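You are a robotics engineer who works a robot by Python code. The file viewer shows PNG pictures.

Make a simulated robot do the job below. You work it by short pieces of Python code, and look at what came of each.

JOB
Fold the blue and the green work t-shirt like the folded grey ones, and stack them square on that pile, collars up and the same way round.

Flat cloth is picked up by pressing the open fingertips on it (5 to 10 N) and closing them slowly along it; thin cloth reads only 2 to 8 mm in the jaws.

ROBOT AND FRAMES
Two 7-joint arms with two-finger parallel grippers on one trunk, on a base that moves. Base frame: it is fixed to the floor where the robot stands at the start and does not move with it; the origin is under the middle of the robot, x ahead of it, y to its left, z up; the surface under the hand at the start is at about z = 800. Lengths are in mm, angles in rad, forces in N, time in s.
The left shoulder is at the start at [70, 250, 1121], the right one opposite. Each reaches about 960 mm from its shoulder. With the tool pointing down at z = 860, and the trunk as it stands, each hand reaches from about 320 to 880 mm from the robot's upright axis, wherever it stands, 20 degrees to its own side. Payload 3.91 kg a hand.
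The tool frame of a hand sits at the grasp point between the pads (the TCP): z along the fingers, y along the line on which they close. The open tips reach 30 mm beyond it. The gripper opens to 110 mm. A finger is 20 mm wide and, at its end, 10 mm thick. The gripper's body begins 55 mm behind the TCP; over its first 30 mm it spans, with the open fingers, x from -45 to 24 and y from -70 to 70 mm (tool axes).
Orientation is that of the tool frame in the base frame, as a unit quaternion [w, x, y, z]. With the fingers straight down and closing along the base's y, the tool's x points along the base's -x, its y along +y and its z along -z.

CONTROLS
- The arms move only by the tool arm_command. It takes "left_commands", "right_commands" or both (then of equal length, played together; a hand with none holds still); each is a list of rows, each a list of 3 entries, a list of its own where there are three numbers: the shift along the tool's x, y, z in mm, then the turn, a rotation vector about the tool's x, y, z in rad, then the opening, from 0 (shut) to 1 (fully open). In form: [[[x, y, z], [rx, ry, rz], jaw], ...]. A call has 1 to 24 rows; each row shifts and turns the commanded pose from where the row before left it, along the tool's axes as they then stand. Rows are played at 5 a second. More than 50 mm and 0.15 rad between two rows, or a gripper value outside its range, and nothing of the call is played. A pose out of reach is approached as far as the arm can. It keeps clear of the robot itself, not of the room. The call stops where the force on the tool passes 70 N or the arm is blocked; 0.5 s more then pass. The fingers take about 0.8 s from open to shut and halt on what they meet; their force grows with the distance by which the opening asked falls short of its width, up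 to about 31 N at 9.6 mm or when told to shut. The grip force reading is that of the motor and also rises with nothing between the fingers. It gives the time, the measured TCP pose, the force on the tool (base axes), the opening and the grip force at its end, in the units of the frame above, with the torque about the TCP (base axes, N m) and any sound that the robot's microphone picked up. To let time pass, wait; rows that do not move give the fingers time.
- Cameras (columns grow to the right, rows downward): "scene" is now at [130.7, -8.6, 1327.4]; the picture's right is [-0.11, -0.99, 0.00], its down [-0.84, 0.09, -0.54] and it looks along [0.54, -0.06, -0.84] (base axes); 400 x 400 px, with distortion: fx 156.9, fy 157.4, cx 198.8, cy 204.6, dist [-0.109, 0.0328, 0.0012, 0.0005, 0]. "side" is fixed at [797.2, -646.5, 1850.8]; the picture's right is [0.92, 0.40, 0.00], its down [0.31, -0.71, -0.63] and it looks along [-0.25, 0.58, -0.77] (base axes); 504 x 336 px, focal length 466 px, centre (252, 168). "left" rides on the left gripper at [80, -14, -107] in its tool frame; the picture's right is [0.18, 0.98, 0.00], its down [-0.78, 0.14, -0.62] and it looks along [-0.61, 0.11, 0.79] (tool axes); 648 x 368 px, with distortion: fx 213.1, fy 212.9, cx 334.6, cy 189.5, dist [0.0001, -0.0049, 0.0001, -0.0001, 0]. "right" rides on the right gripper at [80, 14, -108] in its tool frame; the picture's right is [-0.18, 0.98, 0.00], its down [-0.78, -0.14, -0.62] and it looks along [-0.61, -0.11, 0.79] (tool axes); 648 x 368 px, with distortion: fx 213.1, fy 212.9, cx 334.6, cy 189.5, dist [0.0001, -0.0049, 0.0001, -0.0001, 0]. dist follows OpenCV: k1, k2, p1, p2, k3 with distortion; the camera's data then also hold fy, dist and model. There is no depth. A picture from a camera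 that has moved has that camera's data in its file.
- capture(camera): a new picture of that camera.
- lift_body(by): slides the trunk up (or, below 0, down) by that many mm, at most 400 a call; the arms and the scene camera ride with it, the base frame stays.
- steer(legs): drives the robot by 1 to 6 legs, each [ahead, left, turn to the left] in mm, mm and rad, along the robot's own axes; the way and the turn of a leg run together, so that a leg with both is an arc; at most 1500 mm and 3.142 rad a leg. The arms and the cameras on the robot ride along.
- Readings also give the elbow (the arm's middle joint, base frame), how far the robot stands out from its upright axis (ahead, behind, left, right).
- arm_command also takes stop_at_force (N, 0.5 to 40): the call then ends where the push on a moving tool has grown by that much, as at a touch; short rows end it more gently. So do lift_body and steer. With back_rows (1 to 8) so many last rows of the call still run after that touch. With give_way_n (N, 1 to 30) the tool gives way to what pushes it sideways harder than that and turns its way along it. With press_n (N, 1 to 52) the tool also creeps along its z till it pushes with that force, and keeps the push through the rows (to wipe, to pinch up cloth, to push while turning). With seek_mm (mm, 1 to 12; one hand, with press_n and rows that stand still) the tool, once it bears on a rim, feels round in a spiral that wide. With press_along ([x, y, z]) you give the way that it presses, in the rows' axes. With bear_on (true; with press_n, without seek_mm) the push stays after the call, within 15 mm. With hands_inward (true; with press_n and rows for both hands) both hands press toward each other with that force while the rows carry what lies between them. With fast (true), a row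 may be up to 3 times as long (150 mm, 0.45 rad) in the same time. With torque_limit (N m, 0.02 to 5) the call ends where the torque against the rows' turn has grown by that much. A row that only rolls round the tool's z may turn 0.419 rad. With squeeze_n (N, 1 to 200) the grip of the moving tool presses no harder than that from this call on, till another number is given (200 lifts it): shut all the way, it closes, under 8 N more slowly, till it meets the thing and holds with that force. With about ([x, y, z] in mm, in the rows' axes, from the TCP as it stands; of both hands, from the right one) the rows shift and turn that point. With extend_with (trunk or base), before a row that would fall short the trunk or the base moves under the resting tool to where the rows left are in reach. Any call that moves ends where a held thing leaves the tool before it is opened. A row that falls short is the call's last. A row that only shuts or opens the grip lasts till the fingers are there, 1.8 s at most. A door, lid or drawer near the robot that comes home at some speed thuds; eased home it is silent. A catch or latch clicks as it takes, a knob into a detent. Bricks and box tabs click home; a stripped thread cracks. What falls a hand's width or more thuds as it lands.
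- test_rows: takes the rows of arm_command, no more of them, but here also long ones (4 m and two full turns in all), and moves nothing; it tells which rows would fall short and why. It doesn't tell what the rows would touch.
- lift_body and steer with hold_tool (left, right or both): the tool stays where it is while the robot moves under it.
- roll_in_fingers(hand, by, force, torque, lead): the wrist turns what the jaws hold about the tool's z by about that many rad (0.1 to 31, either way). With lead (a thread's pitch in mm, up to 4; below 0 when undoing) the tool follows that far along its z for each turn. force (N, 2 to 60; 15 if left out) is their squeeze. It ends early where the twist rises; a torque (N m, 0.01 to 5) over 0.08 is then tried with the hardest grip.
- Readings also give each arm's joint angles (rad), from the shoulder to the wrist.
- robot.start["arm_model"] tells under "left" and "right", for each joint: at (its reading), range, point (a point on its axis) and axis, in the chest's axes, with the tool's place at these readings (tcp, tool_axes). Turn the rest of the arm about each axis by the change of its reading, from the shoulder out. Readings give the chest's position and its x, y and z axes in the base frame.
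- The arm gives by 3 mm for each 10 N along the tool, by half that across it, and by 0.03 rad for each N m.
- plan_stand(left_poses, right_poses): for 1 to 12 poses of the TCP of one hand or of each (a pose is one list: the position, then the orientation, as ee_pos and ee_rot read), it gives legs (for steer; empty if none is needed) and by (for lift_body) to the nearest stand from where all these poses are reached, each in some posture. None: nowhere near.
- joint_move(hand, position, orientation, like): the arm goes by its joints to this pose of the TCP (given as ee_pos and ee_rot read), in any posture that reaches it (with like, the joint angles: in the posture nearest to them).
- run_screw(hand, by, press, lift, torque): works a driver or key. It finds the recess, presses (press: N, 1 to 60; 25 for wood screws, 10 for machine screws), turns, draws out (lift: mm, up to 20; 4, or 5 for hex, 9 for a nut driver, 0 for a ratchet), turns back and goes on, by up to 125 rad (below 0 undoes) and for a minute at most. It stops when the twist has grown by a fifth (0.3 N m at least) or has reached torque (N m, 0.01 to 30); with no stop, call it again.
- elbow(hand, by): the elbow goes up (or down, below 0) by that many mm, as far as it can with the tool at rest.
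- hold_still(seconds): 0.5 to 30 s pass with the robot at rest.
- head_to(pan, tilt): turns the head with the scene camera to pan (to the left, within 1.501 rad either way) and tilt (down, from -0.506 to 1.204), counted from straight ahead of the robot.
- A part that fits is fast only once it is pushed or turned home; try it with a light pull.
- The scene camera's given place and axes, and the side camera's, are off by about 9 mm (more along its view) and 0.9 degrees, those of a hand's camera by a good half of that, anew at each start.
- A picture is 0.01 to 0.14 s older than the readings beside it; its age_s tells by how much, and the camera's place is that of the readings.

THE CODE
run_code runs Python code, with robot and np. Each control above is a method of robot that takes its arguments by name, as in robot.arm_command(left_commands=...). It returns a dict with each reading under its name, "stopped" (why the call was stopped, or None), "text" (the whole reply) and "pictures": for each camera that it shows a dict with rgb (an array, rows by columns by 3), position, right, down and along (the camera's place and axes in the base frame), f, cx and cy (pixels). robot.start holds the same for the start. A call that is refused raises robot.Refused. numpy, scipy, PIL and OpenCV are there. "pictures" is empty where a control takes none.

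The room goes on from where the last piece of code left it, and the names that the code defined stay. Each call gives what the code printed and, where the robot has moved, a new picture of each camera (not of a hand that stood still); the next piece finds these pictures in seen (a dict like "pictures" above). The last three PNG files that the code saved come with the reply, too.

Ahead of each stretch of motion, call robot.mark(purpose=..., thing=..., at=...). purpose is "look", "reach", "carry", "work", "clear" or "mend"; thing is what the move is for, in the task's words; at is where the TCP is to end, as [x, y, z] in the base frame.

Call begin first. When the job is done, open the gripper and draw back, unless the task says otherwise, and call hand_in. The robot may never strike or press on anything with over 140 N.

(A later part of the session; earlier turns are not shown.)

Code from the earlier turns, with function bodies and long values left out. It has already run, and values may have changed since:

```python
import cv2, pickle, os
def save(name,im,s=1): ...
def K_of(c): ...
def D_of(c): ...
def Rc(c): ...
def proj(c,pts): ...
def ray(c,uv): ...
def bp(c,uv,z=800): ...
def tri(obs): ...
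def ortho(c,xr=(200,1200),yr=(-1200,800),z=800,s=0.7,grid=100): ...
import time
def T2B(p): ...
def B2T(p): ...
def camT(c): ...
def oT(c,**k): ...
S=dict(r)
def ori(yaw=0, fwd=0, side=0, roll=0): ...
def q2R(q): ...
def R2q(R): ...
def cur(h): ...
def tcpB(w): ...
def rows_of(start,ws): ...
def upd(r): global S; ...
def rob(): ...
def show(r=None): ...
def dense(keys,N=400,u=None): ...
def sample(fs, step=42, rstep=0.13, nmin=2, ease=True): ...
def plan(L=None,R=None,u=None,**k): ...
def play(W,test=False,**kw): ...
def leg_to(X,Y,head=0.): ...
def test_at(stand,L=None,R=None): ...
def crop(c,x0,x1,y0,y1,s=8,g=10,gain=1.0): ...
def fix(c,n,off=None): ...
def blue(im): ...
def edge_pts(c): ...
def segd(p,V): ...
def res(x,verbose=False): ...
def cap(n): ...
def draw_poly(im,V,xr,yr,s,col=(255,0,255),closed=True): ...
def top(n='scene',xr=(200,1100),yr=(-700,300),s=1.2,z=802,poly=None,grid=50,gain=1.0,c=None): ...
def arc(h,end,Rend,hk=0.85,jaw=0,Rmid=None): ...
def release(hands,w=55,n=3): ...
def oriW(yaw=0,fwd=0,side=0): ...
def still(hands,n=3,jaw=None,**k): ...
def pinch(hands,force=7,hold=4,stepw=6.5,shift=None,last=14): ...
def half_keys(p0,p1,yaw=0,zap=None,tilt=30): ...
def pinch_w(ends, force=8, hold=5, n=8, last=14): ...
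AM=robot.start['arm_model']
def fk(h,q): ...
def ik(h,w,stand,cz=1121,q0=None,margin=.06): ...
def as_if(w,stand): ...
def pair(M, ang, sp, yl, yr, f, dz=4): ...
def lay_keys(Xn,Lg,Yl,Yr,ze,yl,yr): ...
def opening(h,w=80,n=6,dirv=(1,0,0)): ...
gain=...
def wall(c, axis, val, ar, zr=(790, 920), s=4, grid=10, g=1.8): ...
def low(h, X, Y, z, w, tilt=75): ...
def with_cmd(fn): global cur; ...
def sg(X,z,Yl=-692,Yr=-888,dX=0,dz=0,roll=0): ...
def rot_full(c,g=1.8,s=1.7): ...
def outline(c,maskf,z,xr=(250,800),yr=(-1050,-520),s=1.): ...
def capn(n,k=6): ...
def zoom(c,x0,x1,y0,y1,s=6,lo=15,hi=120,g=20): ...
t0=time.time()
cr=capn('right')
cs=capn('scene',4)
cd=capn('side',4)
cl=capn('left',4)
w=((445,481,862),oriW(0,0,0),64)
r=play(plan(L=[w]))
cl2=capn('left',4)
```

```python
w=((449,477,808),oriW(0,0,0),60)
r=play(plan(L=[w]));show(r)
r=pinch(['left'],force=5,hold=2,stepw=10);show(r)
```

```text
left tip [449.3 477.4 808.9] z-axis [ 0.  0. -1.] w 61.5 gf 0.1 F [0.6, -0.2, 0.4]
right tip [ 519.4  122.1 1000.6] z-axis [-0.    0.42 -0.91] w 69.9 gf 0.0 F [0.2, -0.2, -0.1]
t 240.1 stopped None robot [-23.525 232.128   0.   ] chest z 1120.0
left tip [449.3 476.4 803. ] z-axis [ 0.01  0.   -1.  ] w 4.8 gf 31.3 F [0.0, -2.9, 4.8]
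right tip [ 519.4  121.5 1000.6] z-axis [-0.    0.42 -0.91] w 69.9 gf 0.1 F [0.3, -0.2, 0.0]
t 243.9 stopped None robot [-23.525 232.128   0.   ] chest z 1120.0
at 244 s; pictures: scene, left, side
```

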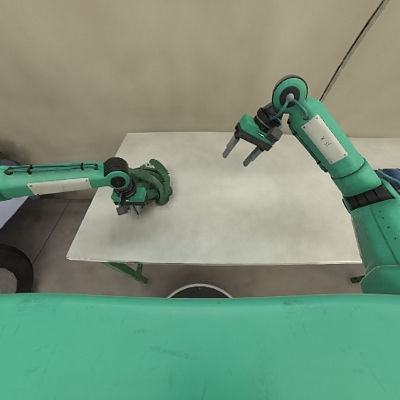

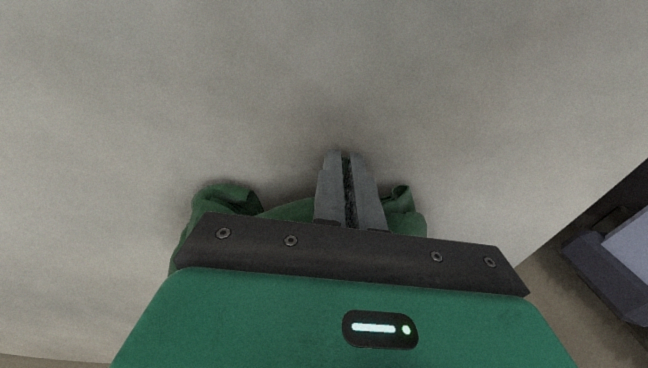

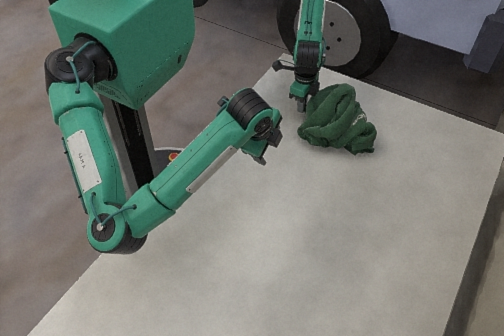

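```python
K=[((465,455,930),oriW(0,0,0),0),((520,380,1150),oriW(0,12,-8),0),((550,330,1340),oriW(0,30,-18),0)]
W=plan(L=K);t=play(W,test=True)
robot.mark(purpose='work',thing='green t-shirt',at=[tcpB(K[-1])[0],tcpB(K[-1])[1],tcpB(K[-1])[2]+380])
if 'short' not in t['text']:
    r=play(W);show(r)
```

```text
15 rows: every row is in reach
left tip [ 552.1  329.9 1336.9] z-axis [ 0.47 -0.31 -0.83] w 4.6 gf 31.0 F [1.3, -0.2, -0.4]
right tip [ 519.6  121.6 1000.4] z-axis [-0.    0.42 -0.91] w 69.9 gf 0.2 F [0.3, -0.1, 0.0]
t 248.0 stopped None robot [-23.525 232.128   0.   ] chest z 1119.7
at 248 s; pictures: scene, left, side
```

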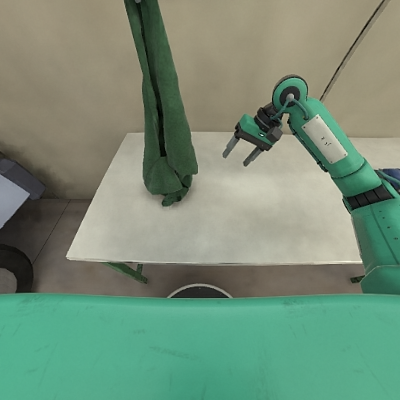

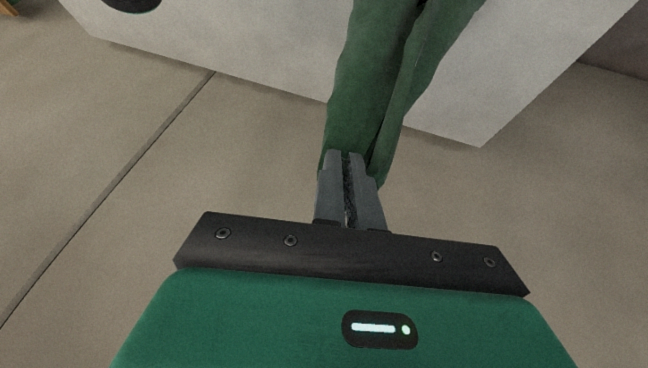

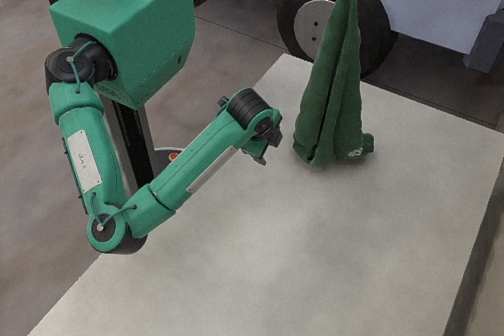

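```python
cs=capn('scene',4);cd=capn('side',4);cr=capn('right',4)
save('a.png',zoom(cs,100,230,0,220,s=5,lo=10,hi=130))
save('b.png',zoom(cd,270,400,0,190,s=6,lo=10,hi=130))
save('c.png',gain(cr['rgb'],1.3),2)
```

```text
at 250 s; pictures: a.png, b.png, c.png
```

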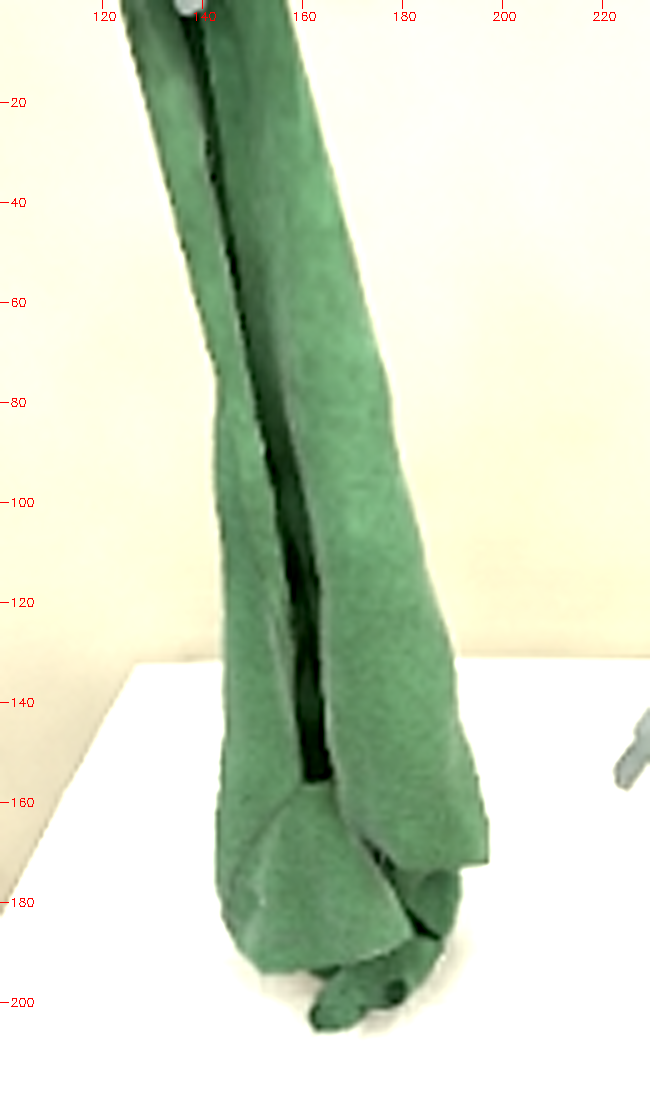

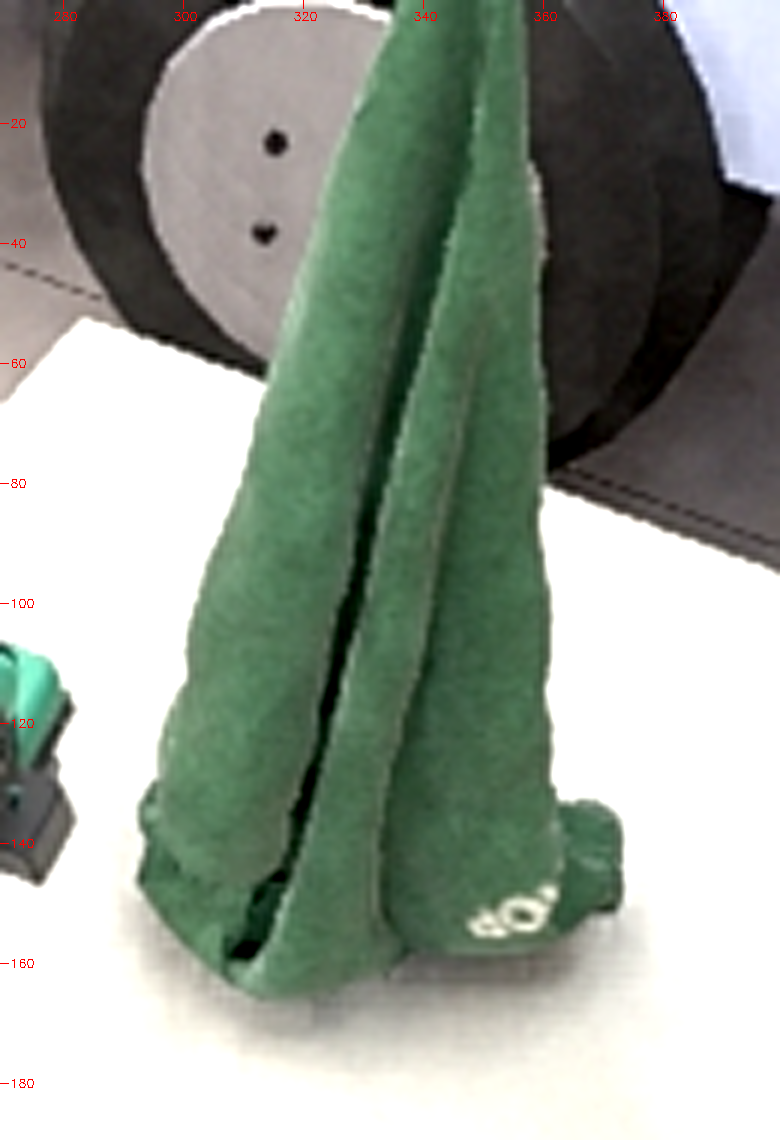

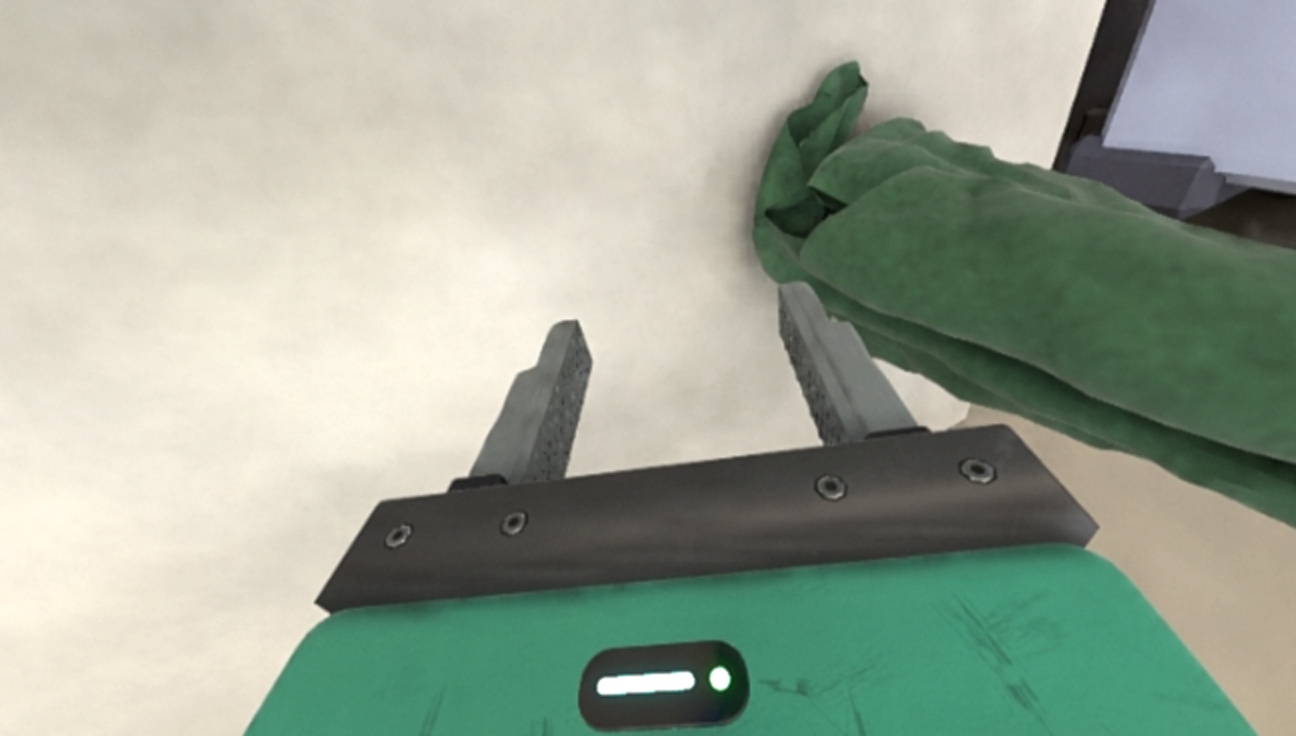

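```python
r=upd(robot.lift_body(by=375));show(r)
cs=capn('scene',4);cd=capn('side',4);cr=capn('right',4)
save('a.png',zoom(cs,100,240,0,290,s=4,lo=10,hi=130))
save('b.png',zoom(cd,270,400,0,190,s=6,lo=10,hi=130))
save('c.png',gain(cr['rgb'],1.3),2)
```

```text
left tip [ 552.5  330.7 1710.9] z-axis [ 0.47 -0.31 -0.83] w 4.6 gf 31.3 F [0.9, -0.7, -0.4]
right tip [ 520.5  121.3 1374.7] z-axis [-0.    0.42 -0.91] w 69.9 gf 0.1 F [0.1, -0.1, 0.0]
t 255.2 stopped None robot [-23.525 232.128   0.   ] chest z 1494.7
at 256 s; pictures: scene, right, left, side, a.png, b.png, c.png
```

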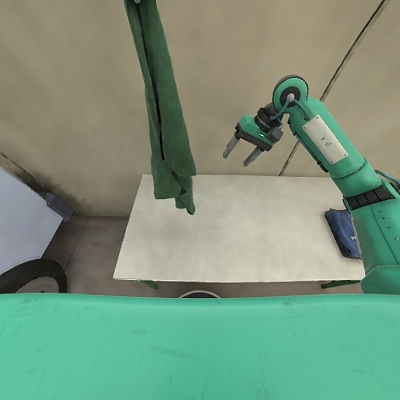

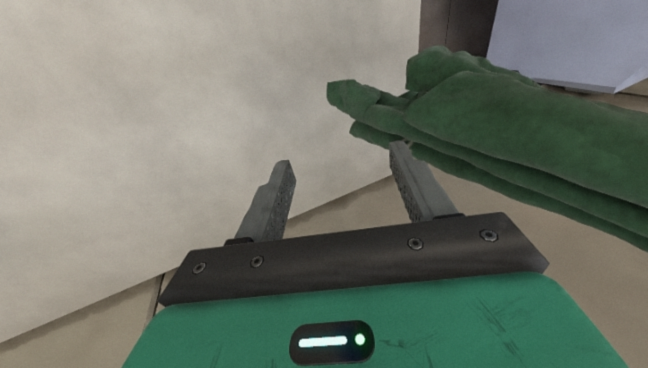

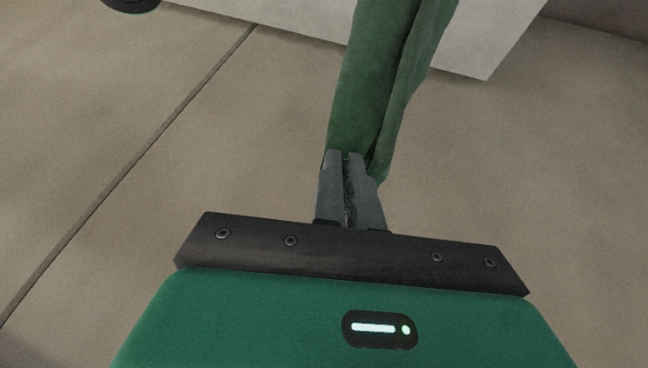

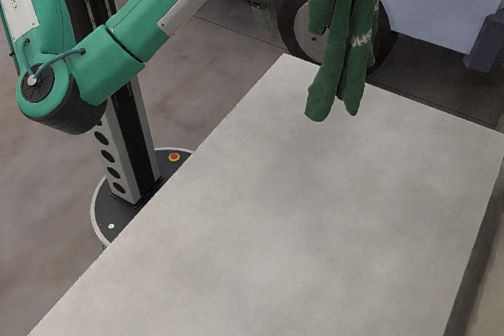

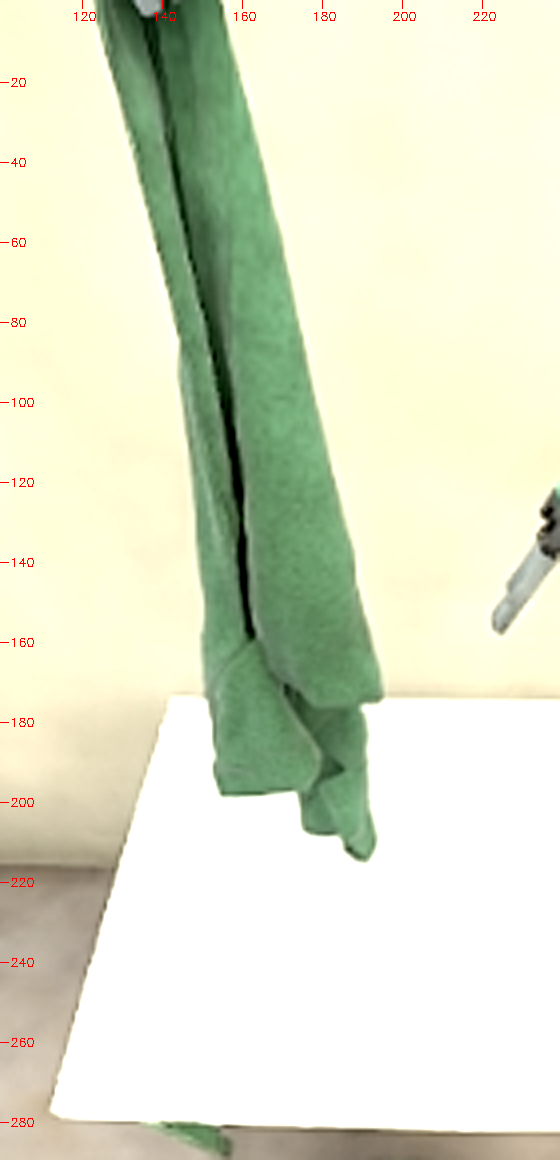

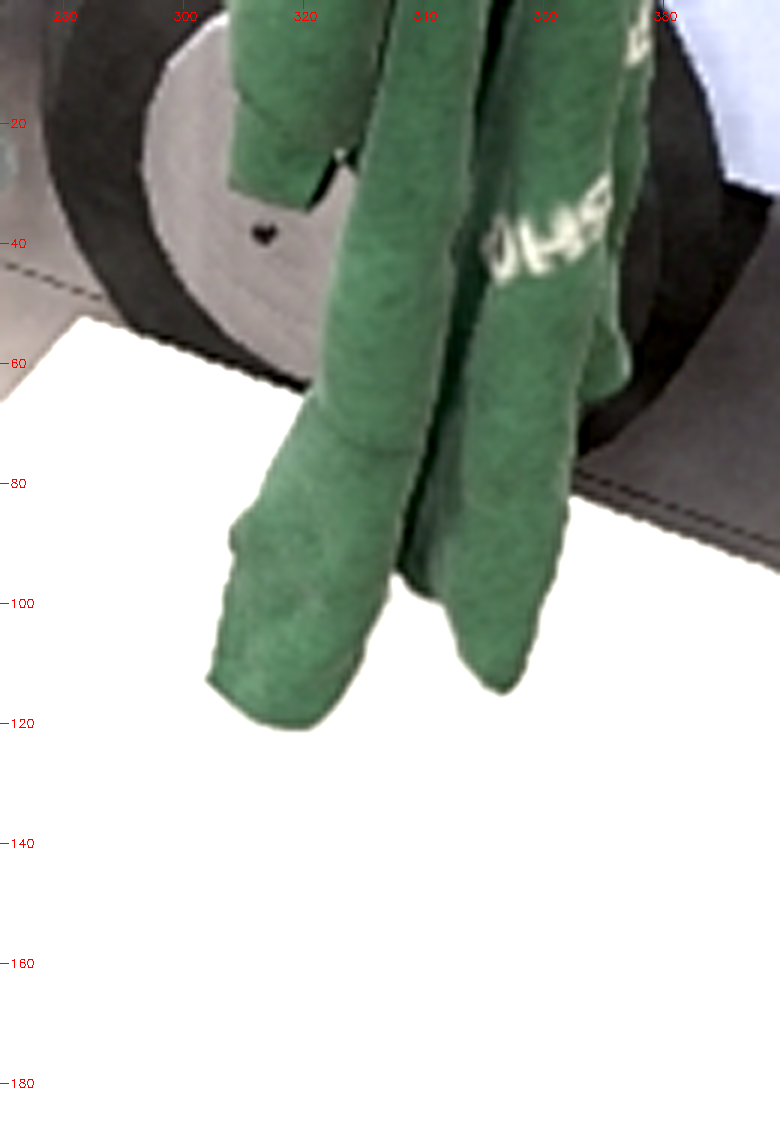

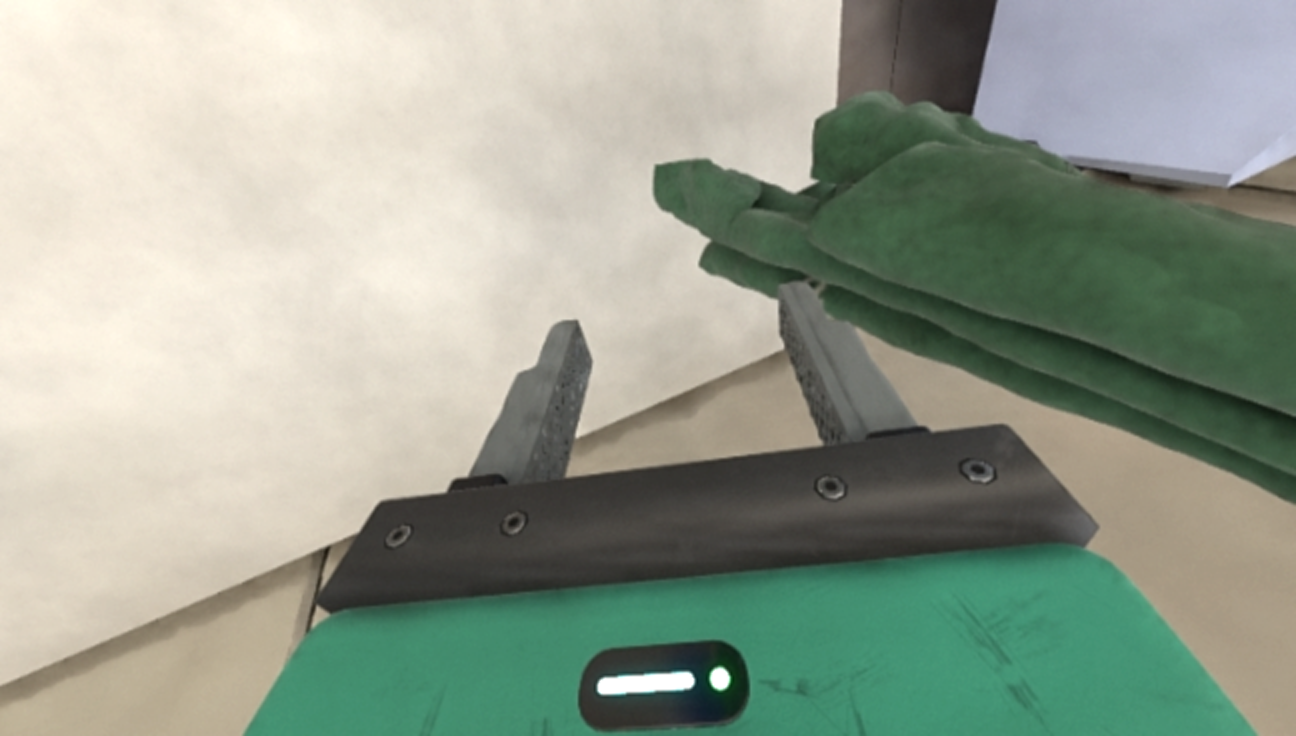

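```python
save('a.png',zoom(cr,310,560,30,220,s=6,lo=10,hi=130))
save('b.png',zoom(cs,145,205,140,220,s=12,lo=10,hi=130,g=10))
p,e=tri([(camT(cs),(194.5,174.5)),(camT(cr),(403,119))]);print(p,e,np.linalg.norm(p-cur('left')[0]))
print(proj(camT(cd),p))
for a,b,c_ in [((191,214),(328,85),(312,118))]:
    q,e=tri([(camT(cs),a),(camT(cr),b),(camT(cd),c_)]);print(q,e,np.linalg.norm(q-cur('left')[0]))
print(S['right_joint angles'],S['left_joint angles'])
```

```text
[ 552.14101967  252.10034103 1281.18789924] [1.5, 1.5] 436.859642106207
[315.70884327  25.43933325]
[556.80904687 279.85946155 983.99856042] [1.2, 5.7, 6.3] 728.7113819208924
[1.185, 0.637, -0.834, 1.906, -1.541, 1.735, -1.972] [2.224, 0.595, -1.374, 1.583, 1.854, -1.574, 1.033]
at 256 s; pictures: a.png, b.png
```

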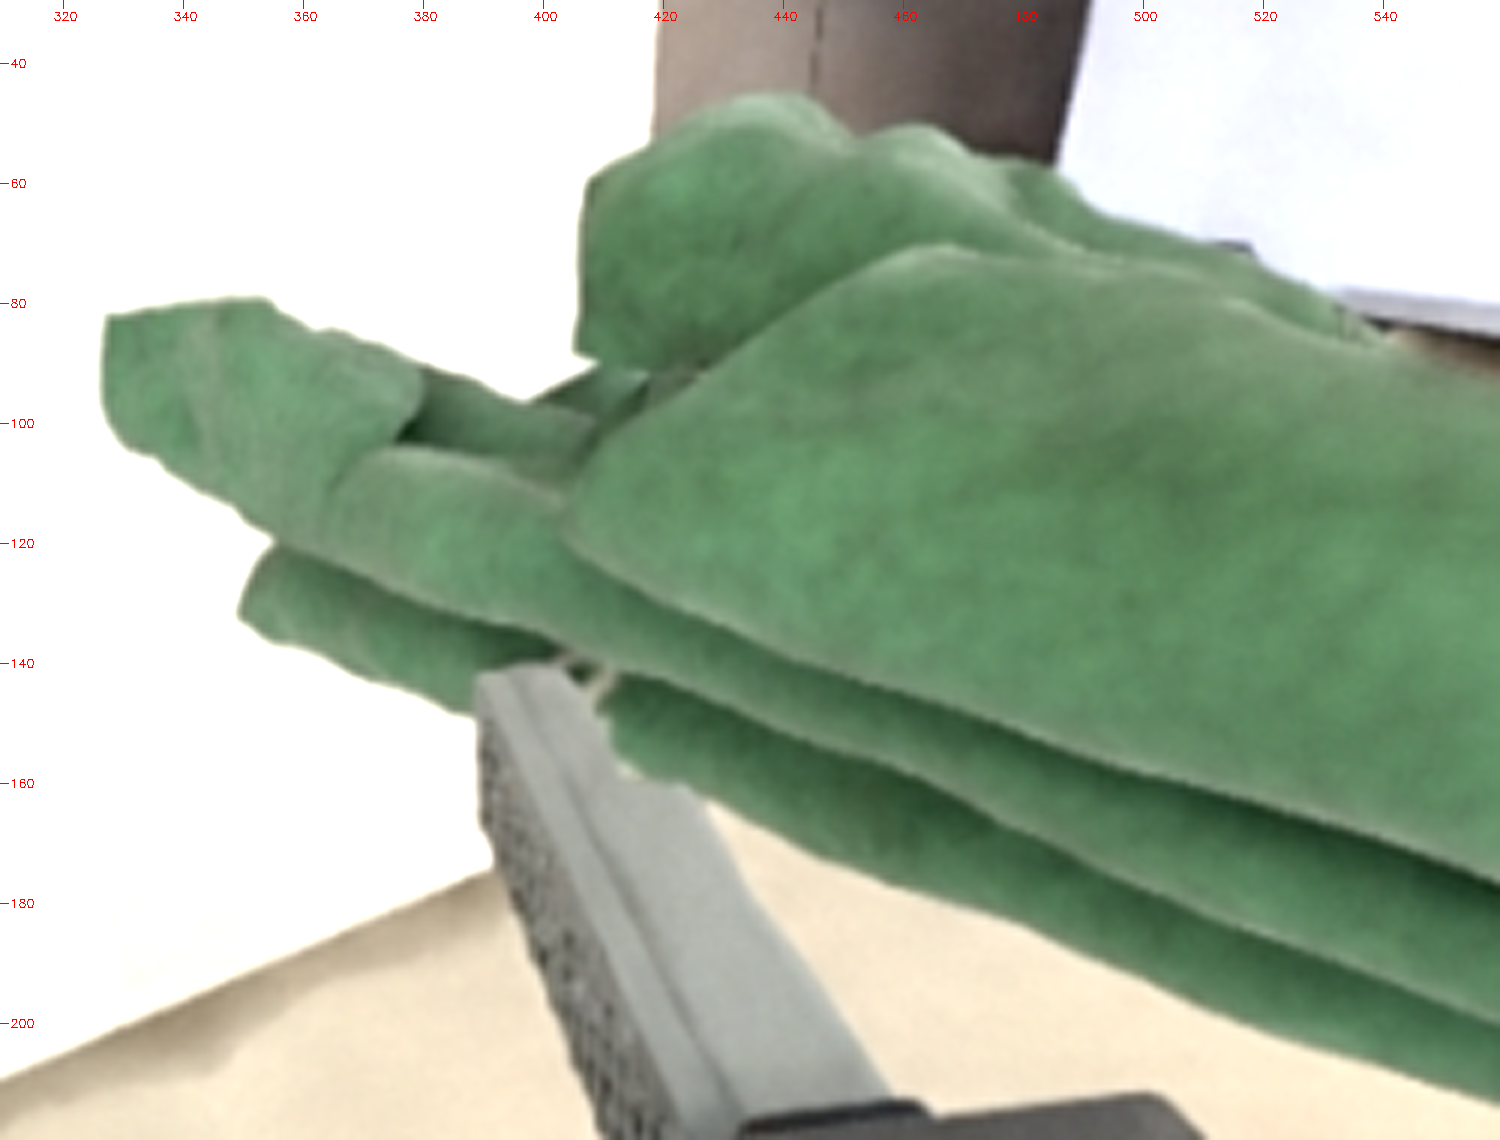

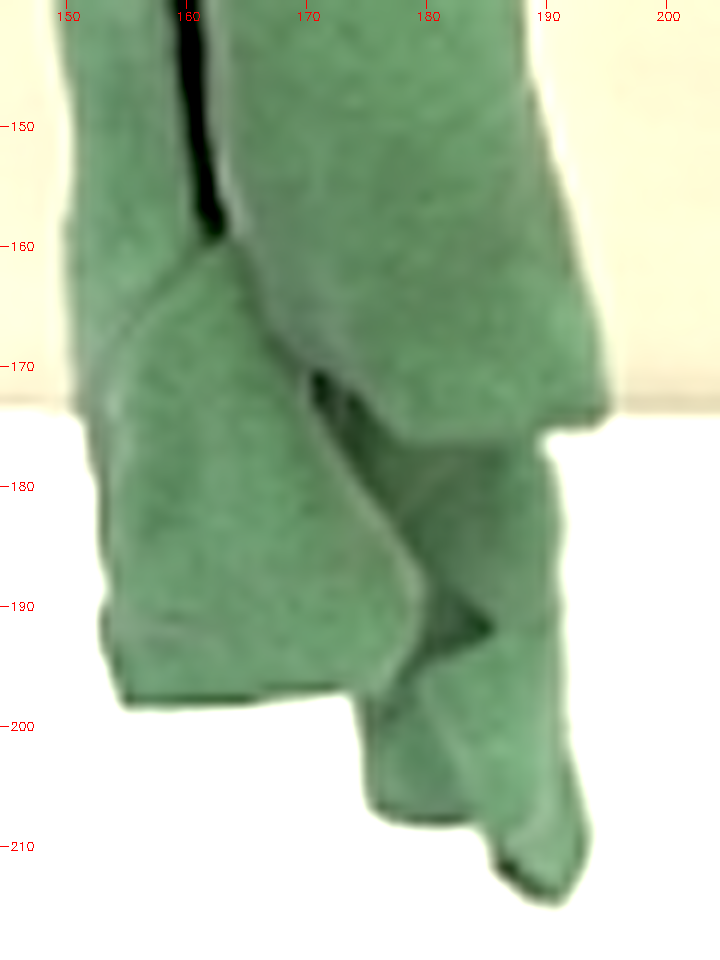

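```python
def green(im):
    f=cv2.GaussianBlur(im,(0,0),0.6).astype(float)
    return (f[...,1]>f[...,0]*1.18+3)&(f[...,1]>f[...,2]*1.08)
def match(c1,uv,c2,poly):
    # best point on a polyline in c2 for the pixel uv in c1
    best=None
    P=np.array(poly,float)
    for a,b in zip(P[:-1],P[1:]):
        for s in np.linspace(0,1,20):
            q=a+(b-a)*s;p,e=tri([(camT(c1),uv),(camT(c2),tuple(q))])
            if best is None or sum(e)<best[0]: best=(sum(e),p,q)
    return np.round(best[1]),np.round(best[2]),best[0]
seam=[(403,119),(408,105),(420,96),(440,83),(455,72),(470,70),(500,74),(530,86)]
for uv in [(194.5,174.5),(189,175),(183,176),(178,176),(174,172.5),(168,168),(164,160)]:
    print(uv,match(cs,uv,cr,seam))
hem=[(403,119),(420,128),(450,140),(500,157),(560,174),(647,208)]
for uv in [(193.5,165),(190.5,153),(188,140),(184,120)]:
    print('hem',uv,match(cs,uv,cr,hem))
print(camT(cs)['position'],camT(cr)['position'],camT(cd)['position'])
print(AM['right']['range'],AM['left']['range'])
```

```text
(194.5, 174.5) (array([ 522.,  250., 1309.]), array([417.,  98.]), 0.0)
(189, 175) (array([ 513.,  269., 1315.]), array([436.,  86.]), 0.0)
(183, 176) (array([ 505.,  289., 1318.]), array([453.,  73.]), 0.0)
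(178, 176) (array([ 507.,  307., 1316.]), array([464.,  71.]), 0.2)
(174, 172.5) (array([ 510.,  319., 1331.]), array([484.,  72.]), 0.6)
(168, 168) (array([ 518.,  339., 1343.]), array([506.,  77.]), 0.0)
(164, 160) (array([ 529.,  349., 1366.]), array([530.,  86.]), 5.0)
hem (193.5, 165) (array([ 558.,  254., 1322.]), array([426., 131.]), 0.0)
hem (190.5, 153) (array([ 563.,  263., 1370.]), array([468., 146.]), 0.0)
hem (188, 140) (array([ 563.,  269., 1420.]), array([525., 164.]), 0.4)
hem (184, 120) (array([ 566.,  277., 1484.]), array([638., 204.]), 0.4)
[ 118.35810601  231.08534713 1702.8683184 ] [ 442.26070801   73.70825849 1499.55352872] [ 864.46240534 -553.65209969 1851.86363681]
[[-1.15192, 2.96706], [-0.40143, 2.56563], [-2.56563, 2.56563], [0.03491, 2.51327], [-2.86234, 2.86234], [-2.00713, 2.00713], [-3.00197, 3.00197]] [[-1.15192, 2.96706], [-0.40143, 2.56563], [-2.56563, 2.56563], [0.03491, 2.51327], [-2.86234, 2.86234], [-2.00713, 2.00713], [-3.00197, 3.00197]]
at 256 s; pictures: none, as the robot has not moved
```

```python
robot.mark(purpose='look',thing='green t-shirt',at=tcpB(cur('left')))
r=upd(robot.head_to(pan=0.1,tilt=0.5))
cs1=capn('scene',6)
save('a.png',zoom(cs1,130,240,70,200,s=8,lo=10,hi=130,g=10))
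save('b.png',zoom(cs1,130,240,190,330,s=8,lo=10,hi=130,g=10))
cl=capn('left',4);save('c.png',zoom(cl,280,480,0,230,s=5,lo=5,hi=110))
```

```text
at 257 s; pictures: scene, side, a.png, b.png, c.png
```

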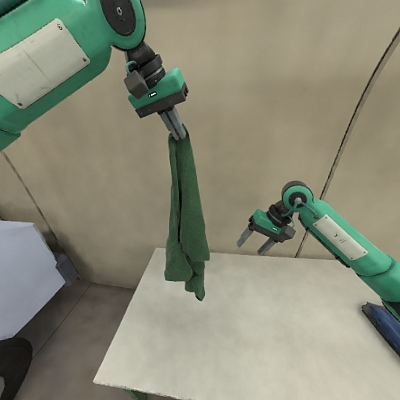

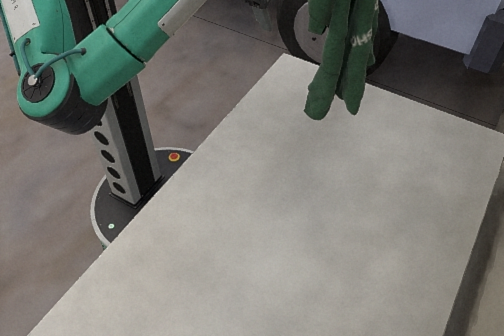

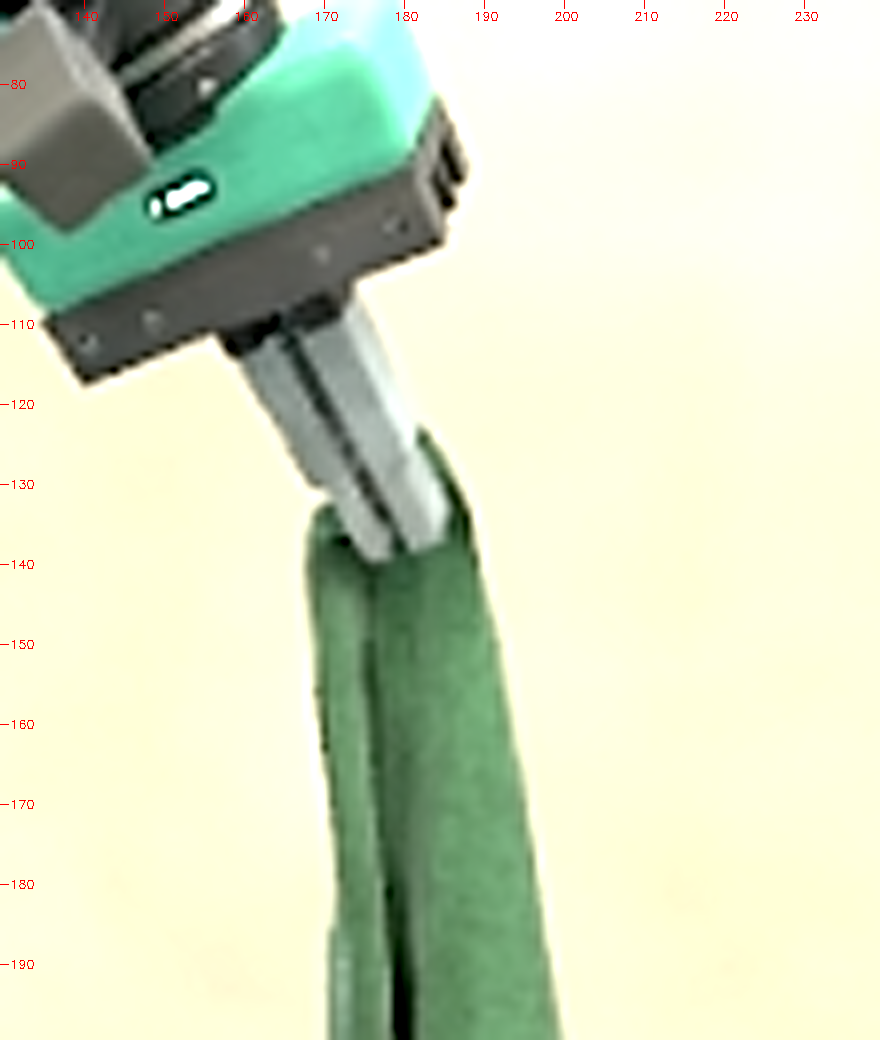

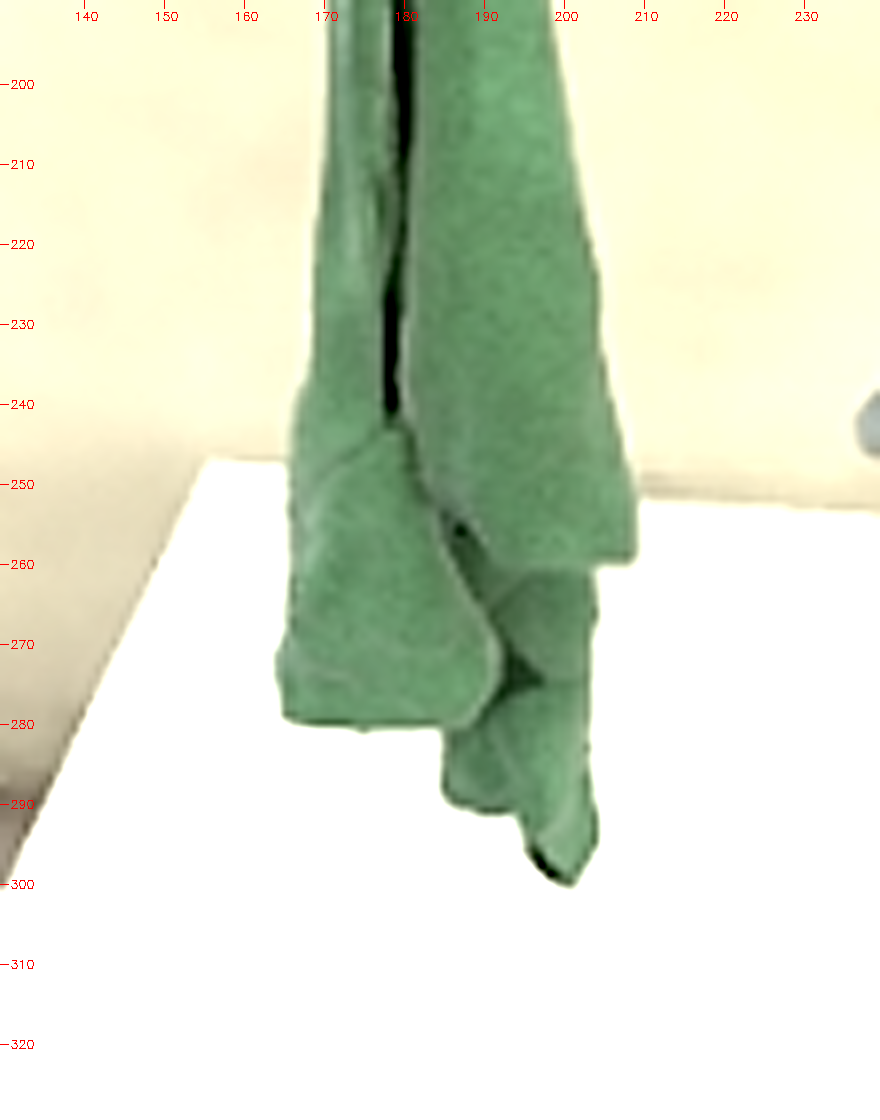

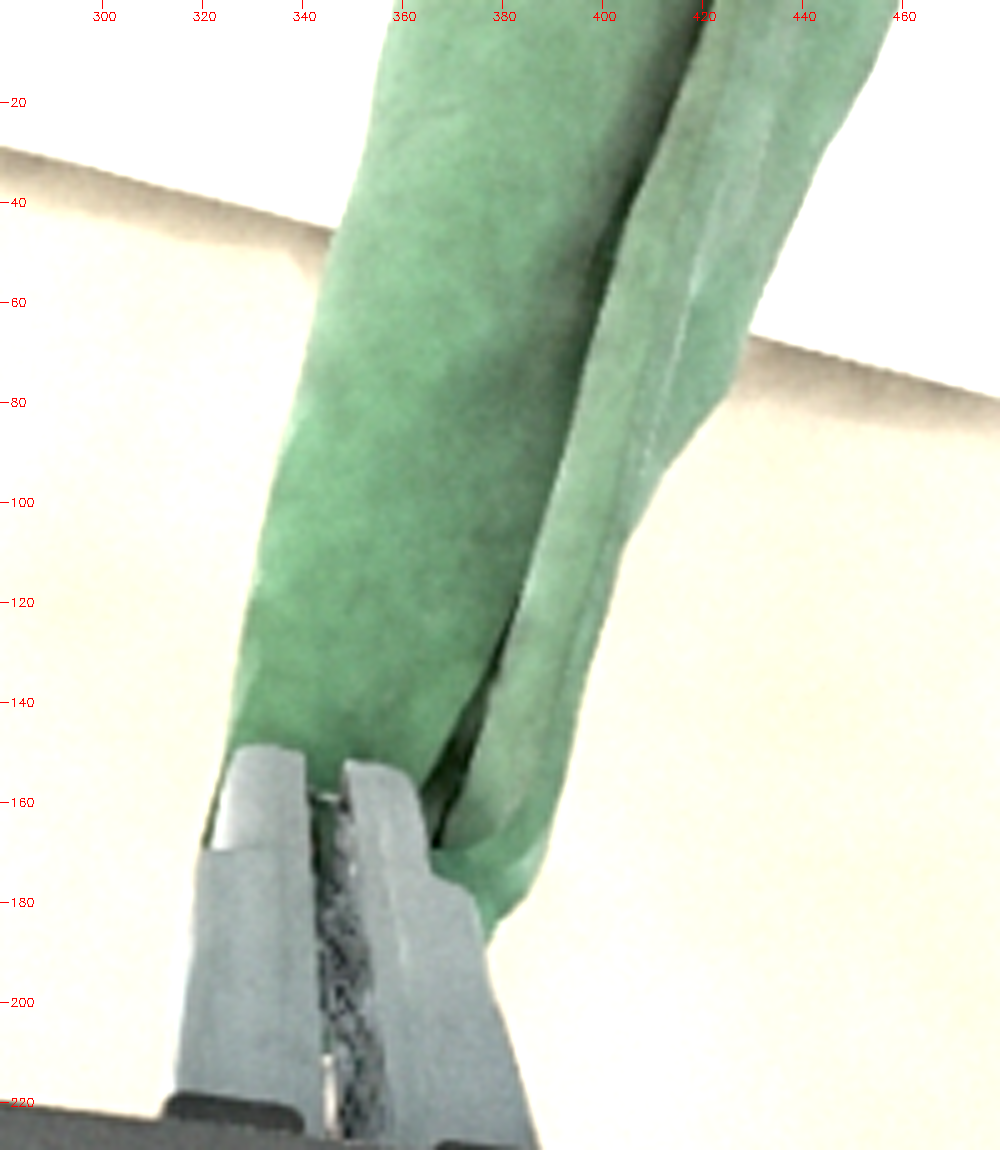

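```python
def oriD(az,el,xup=True):
    # fingers along azimuth az (deg from +X'), el deg below level; camera side up
    a,e=np.radians(az),np.radians(el)
    z=np.array([np.cos(a)*np.cos(e),np.sin(a)*np.cos(e),-np.sin(e)])
    x=np.array([0,0,1.])-z*z[2];x/=np.linalg.norm(x)
    if not xup:x=-x
    return np.c_[x,np.cross(z,x),z]
KL=[((566,331,1711),oriW(-38,28,-20),0),((580,332,1711),oriW(-75,25,-22),0)]
KR=[((500,140,1350),oriW(-50,0,48),58),((478,185,1322),oriD(77,15),46)]
W=plan(L=KL,R=KR);t=play(W,test=True)
print(ik('left',KL[-1],rob(),cz=1495),ik('right',KR[-1],rob(),cz=1495))
robot.mark(purpose='reach',thing='green t-shirt, second hem corner',at=tcpB(((510,325,1295),oriD(77,15),46)))
if 'short' not in t['text']:
    r=play(W);show(r)
```

```text
16 rows: every row is in reach
(array([ 2.10432797,  0.55180004, -1.26643615,  1.44641212,  1.84568884,
       -1.62403368, -0.34456863]), 0.0, 0.0) (array([ 0.3609169 ,  0.54204991, -0.37027797,  2.15437863, -1.65544539,
        1.05125228, -0.58085532]), 0.0, 0.0)
left tip [ 578.9  332.1 1712.3] z-axis [ 0.4  -0.37 -0.84] w 4.6 gf 31.1 F [1.1, -0.6, -0.4]
right tip [ 477.7  183.5 1321. ] z-axis [ 0.21  0.94 -0.26] w 46.8 gf 0.1 F [0.1, -0.6, 0.2]
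t 261.4 stopped None robot [-23.525 232.128   0.   ] chest z 1495.2
at 261 s; pictures: scene, right, left, side
```

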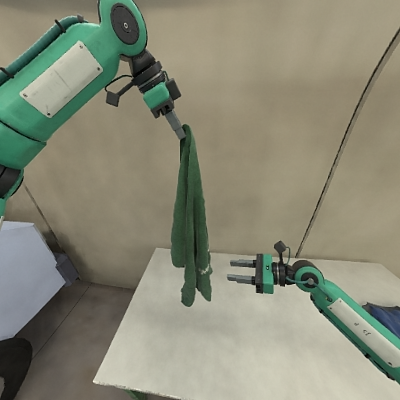

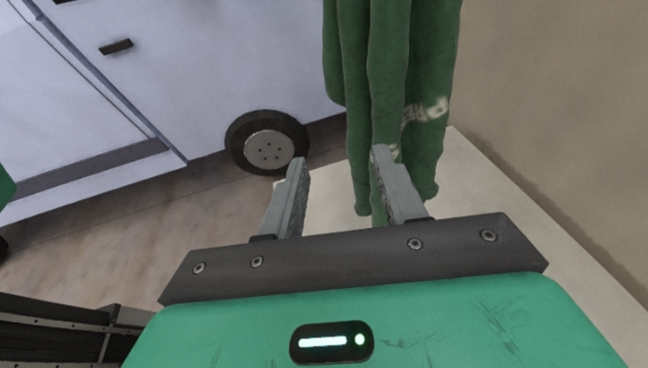

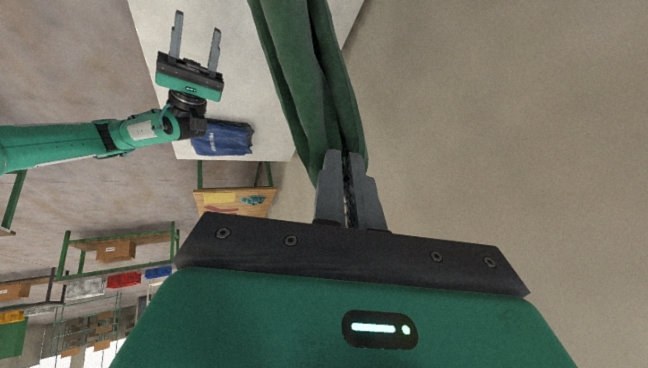

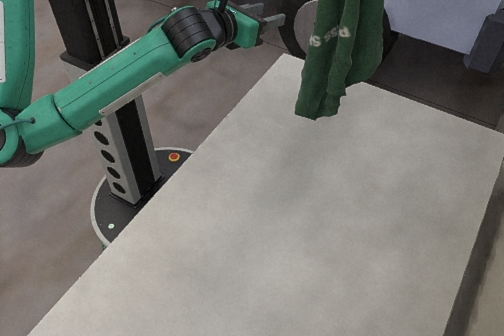

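```python
cs=capn('scene',6);cr=capn('right',6);cd=capn('side',4)
save('a.png',zoom(cs,160,240,190,315,s=9,lo=10,hi=130,g=10))
save('b.png',zoom(cr,280,480,0,235,s=5,lo=10,hi=120,g=10))
save('c.png',zoom(cd,270,400,0,130,s=7,lo=10,hi=130))
```

```text
at 262 s; pictures: a.png, b.png, c.png
```

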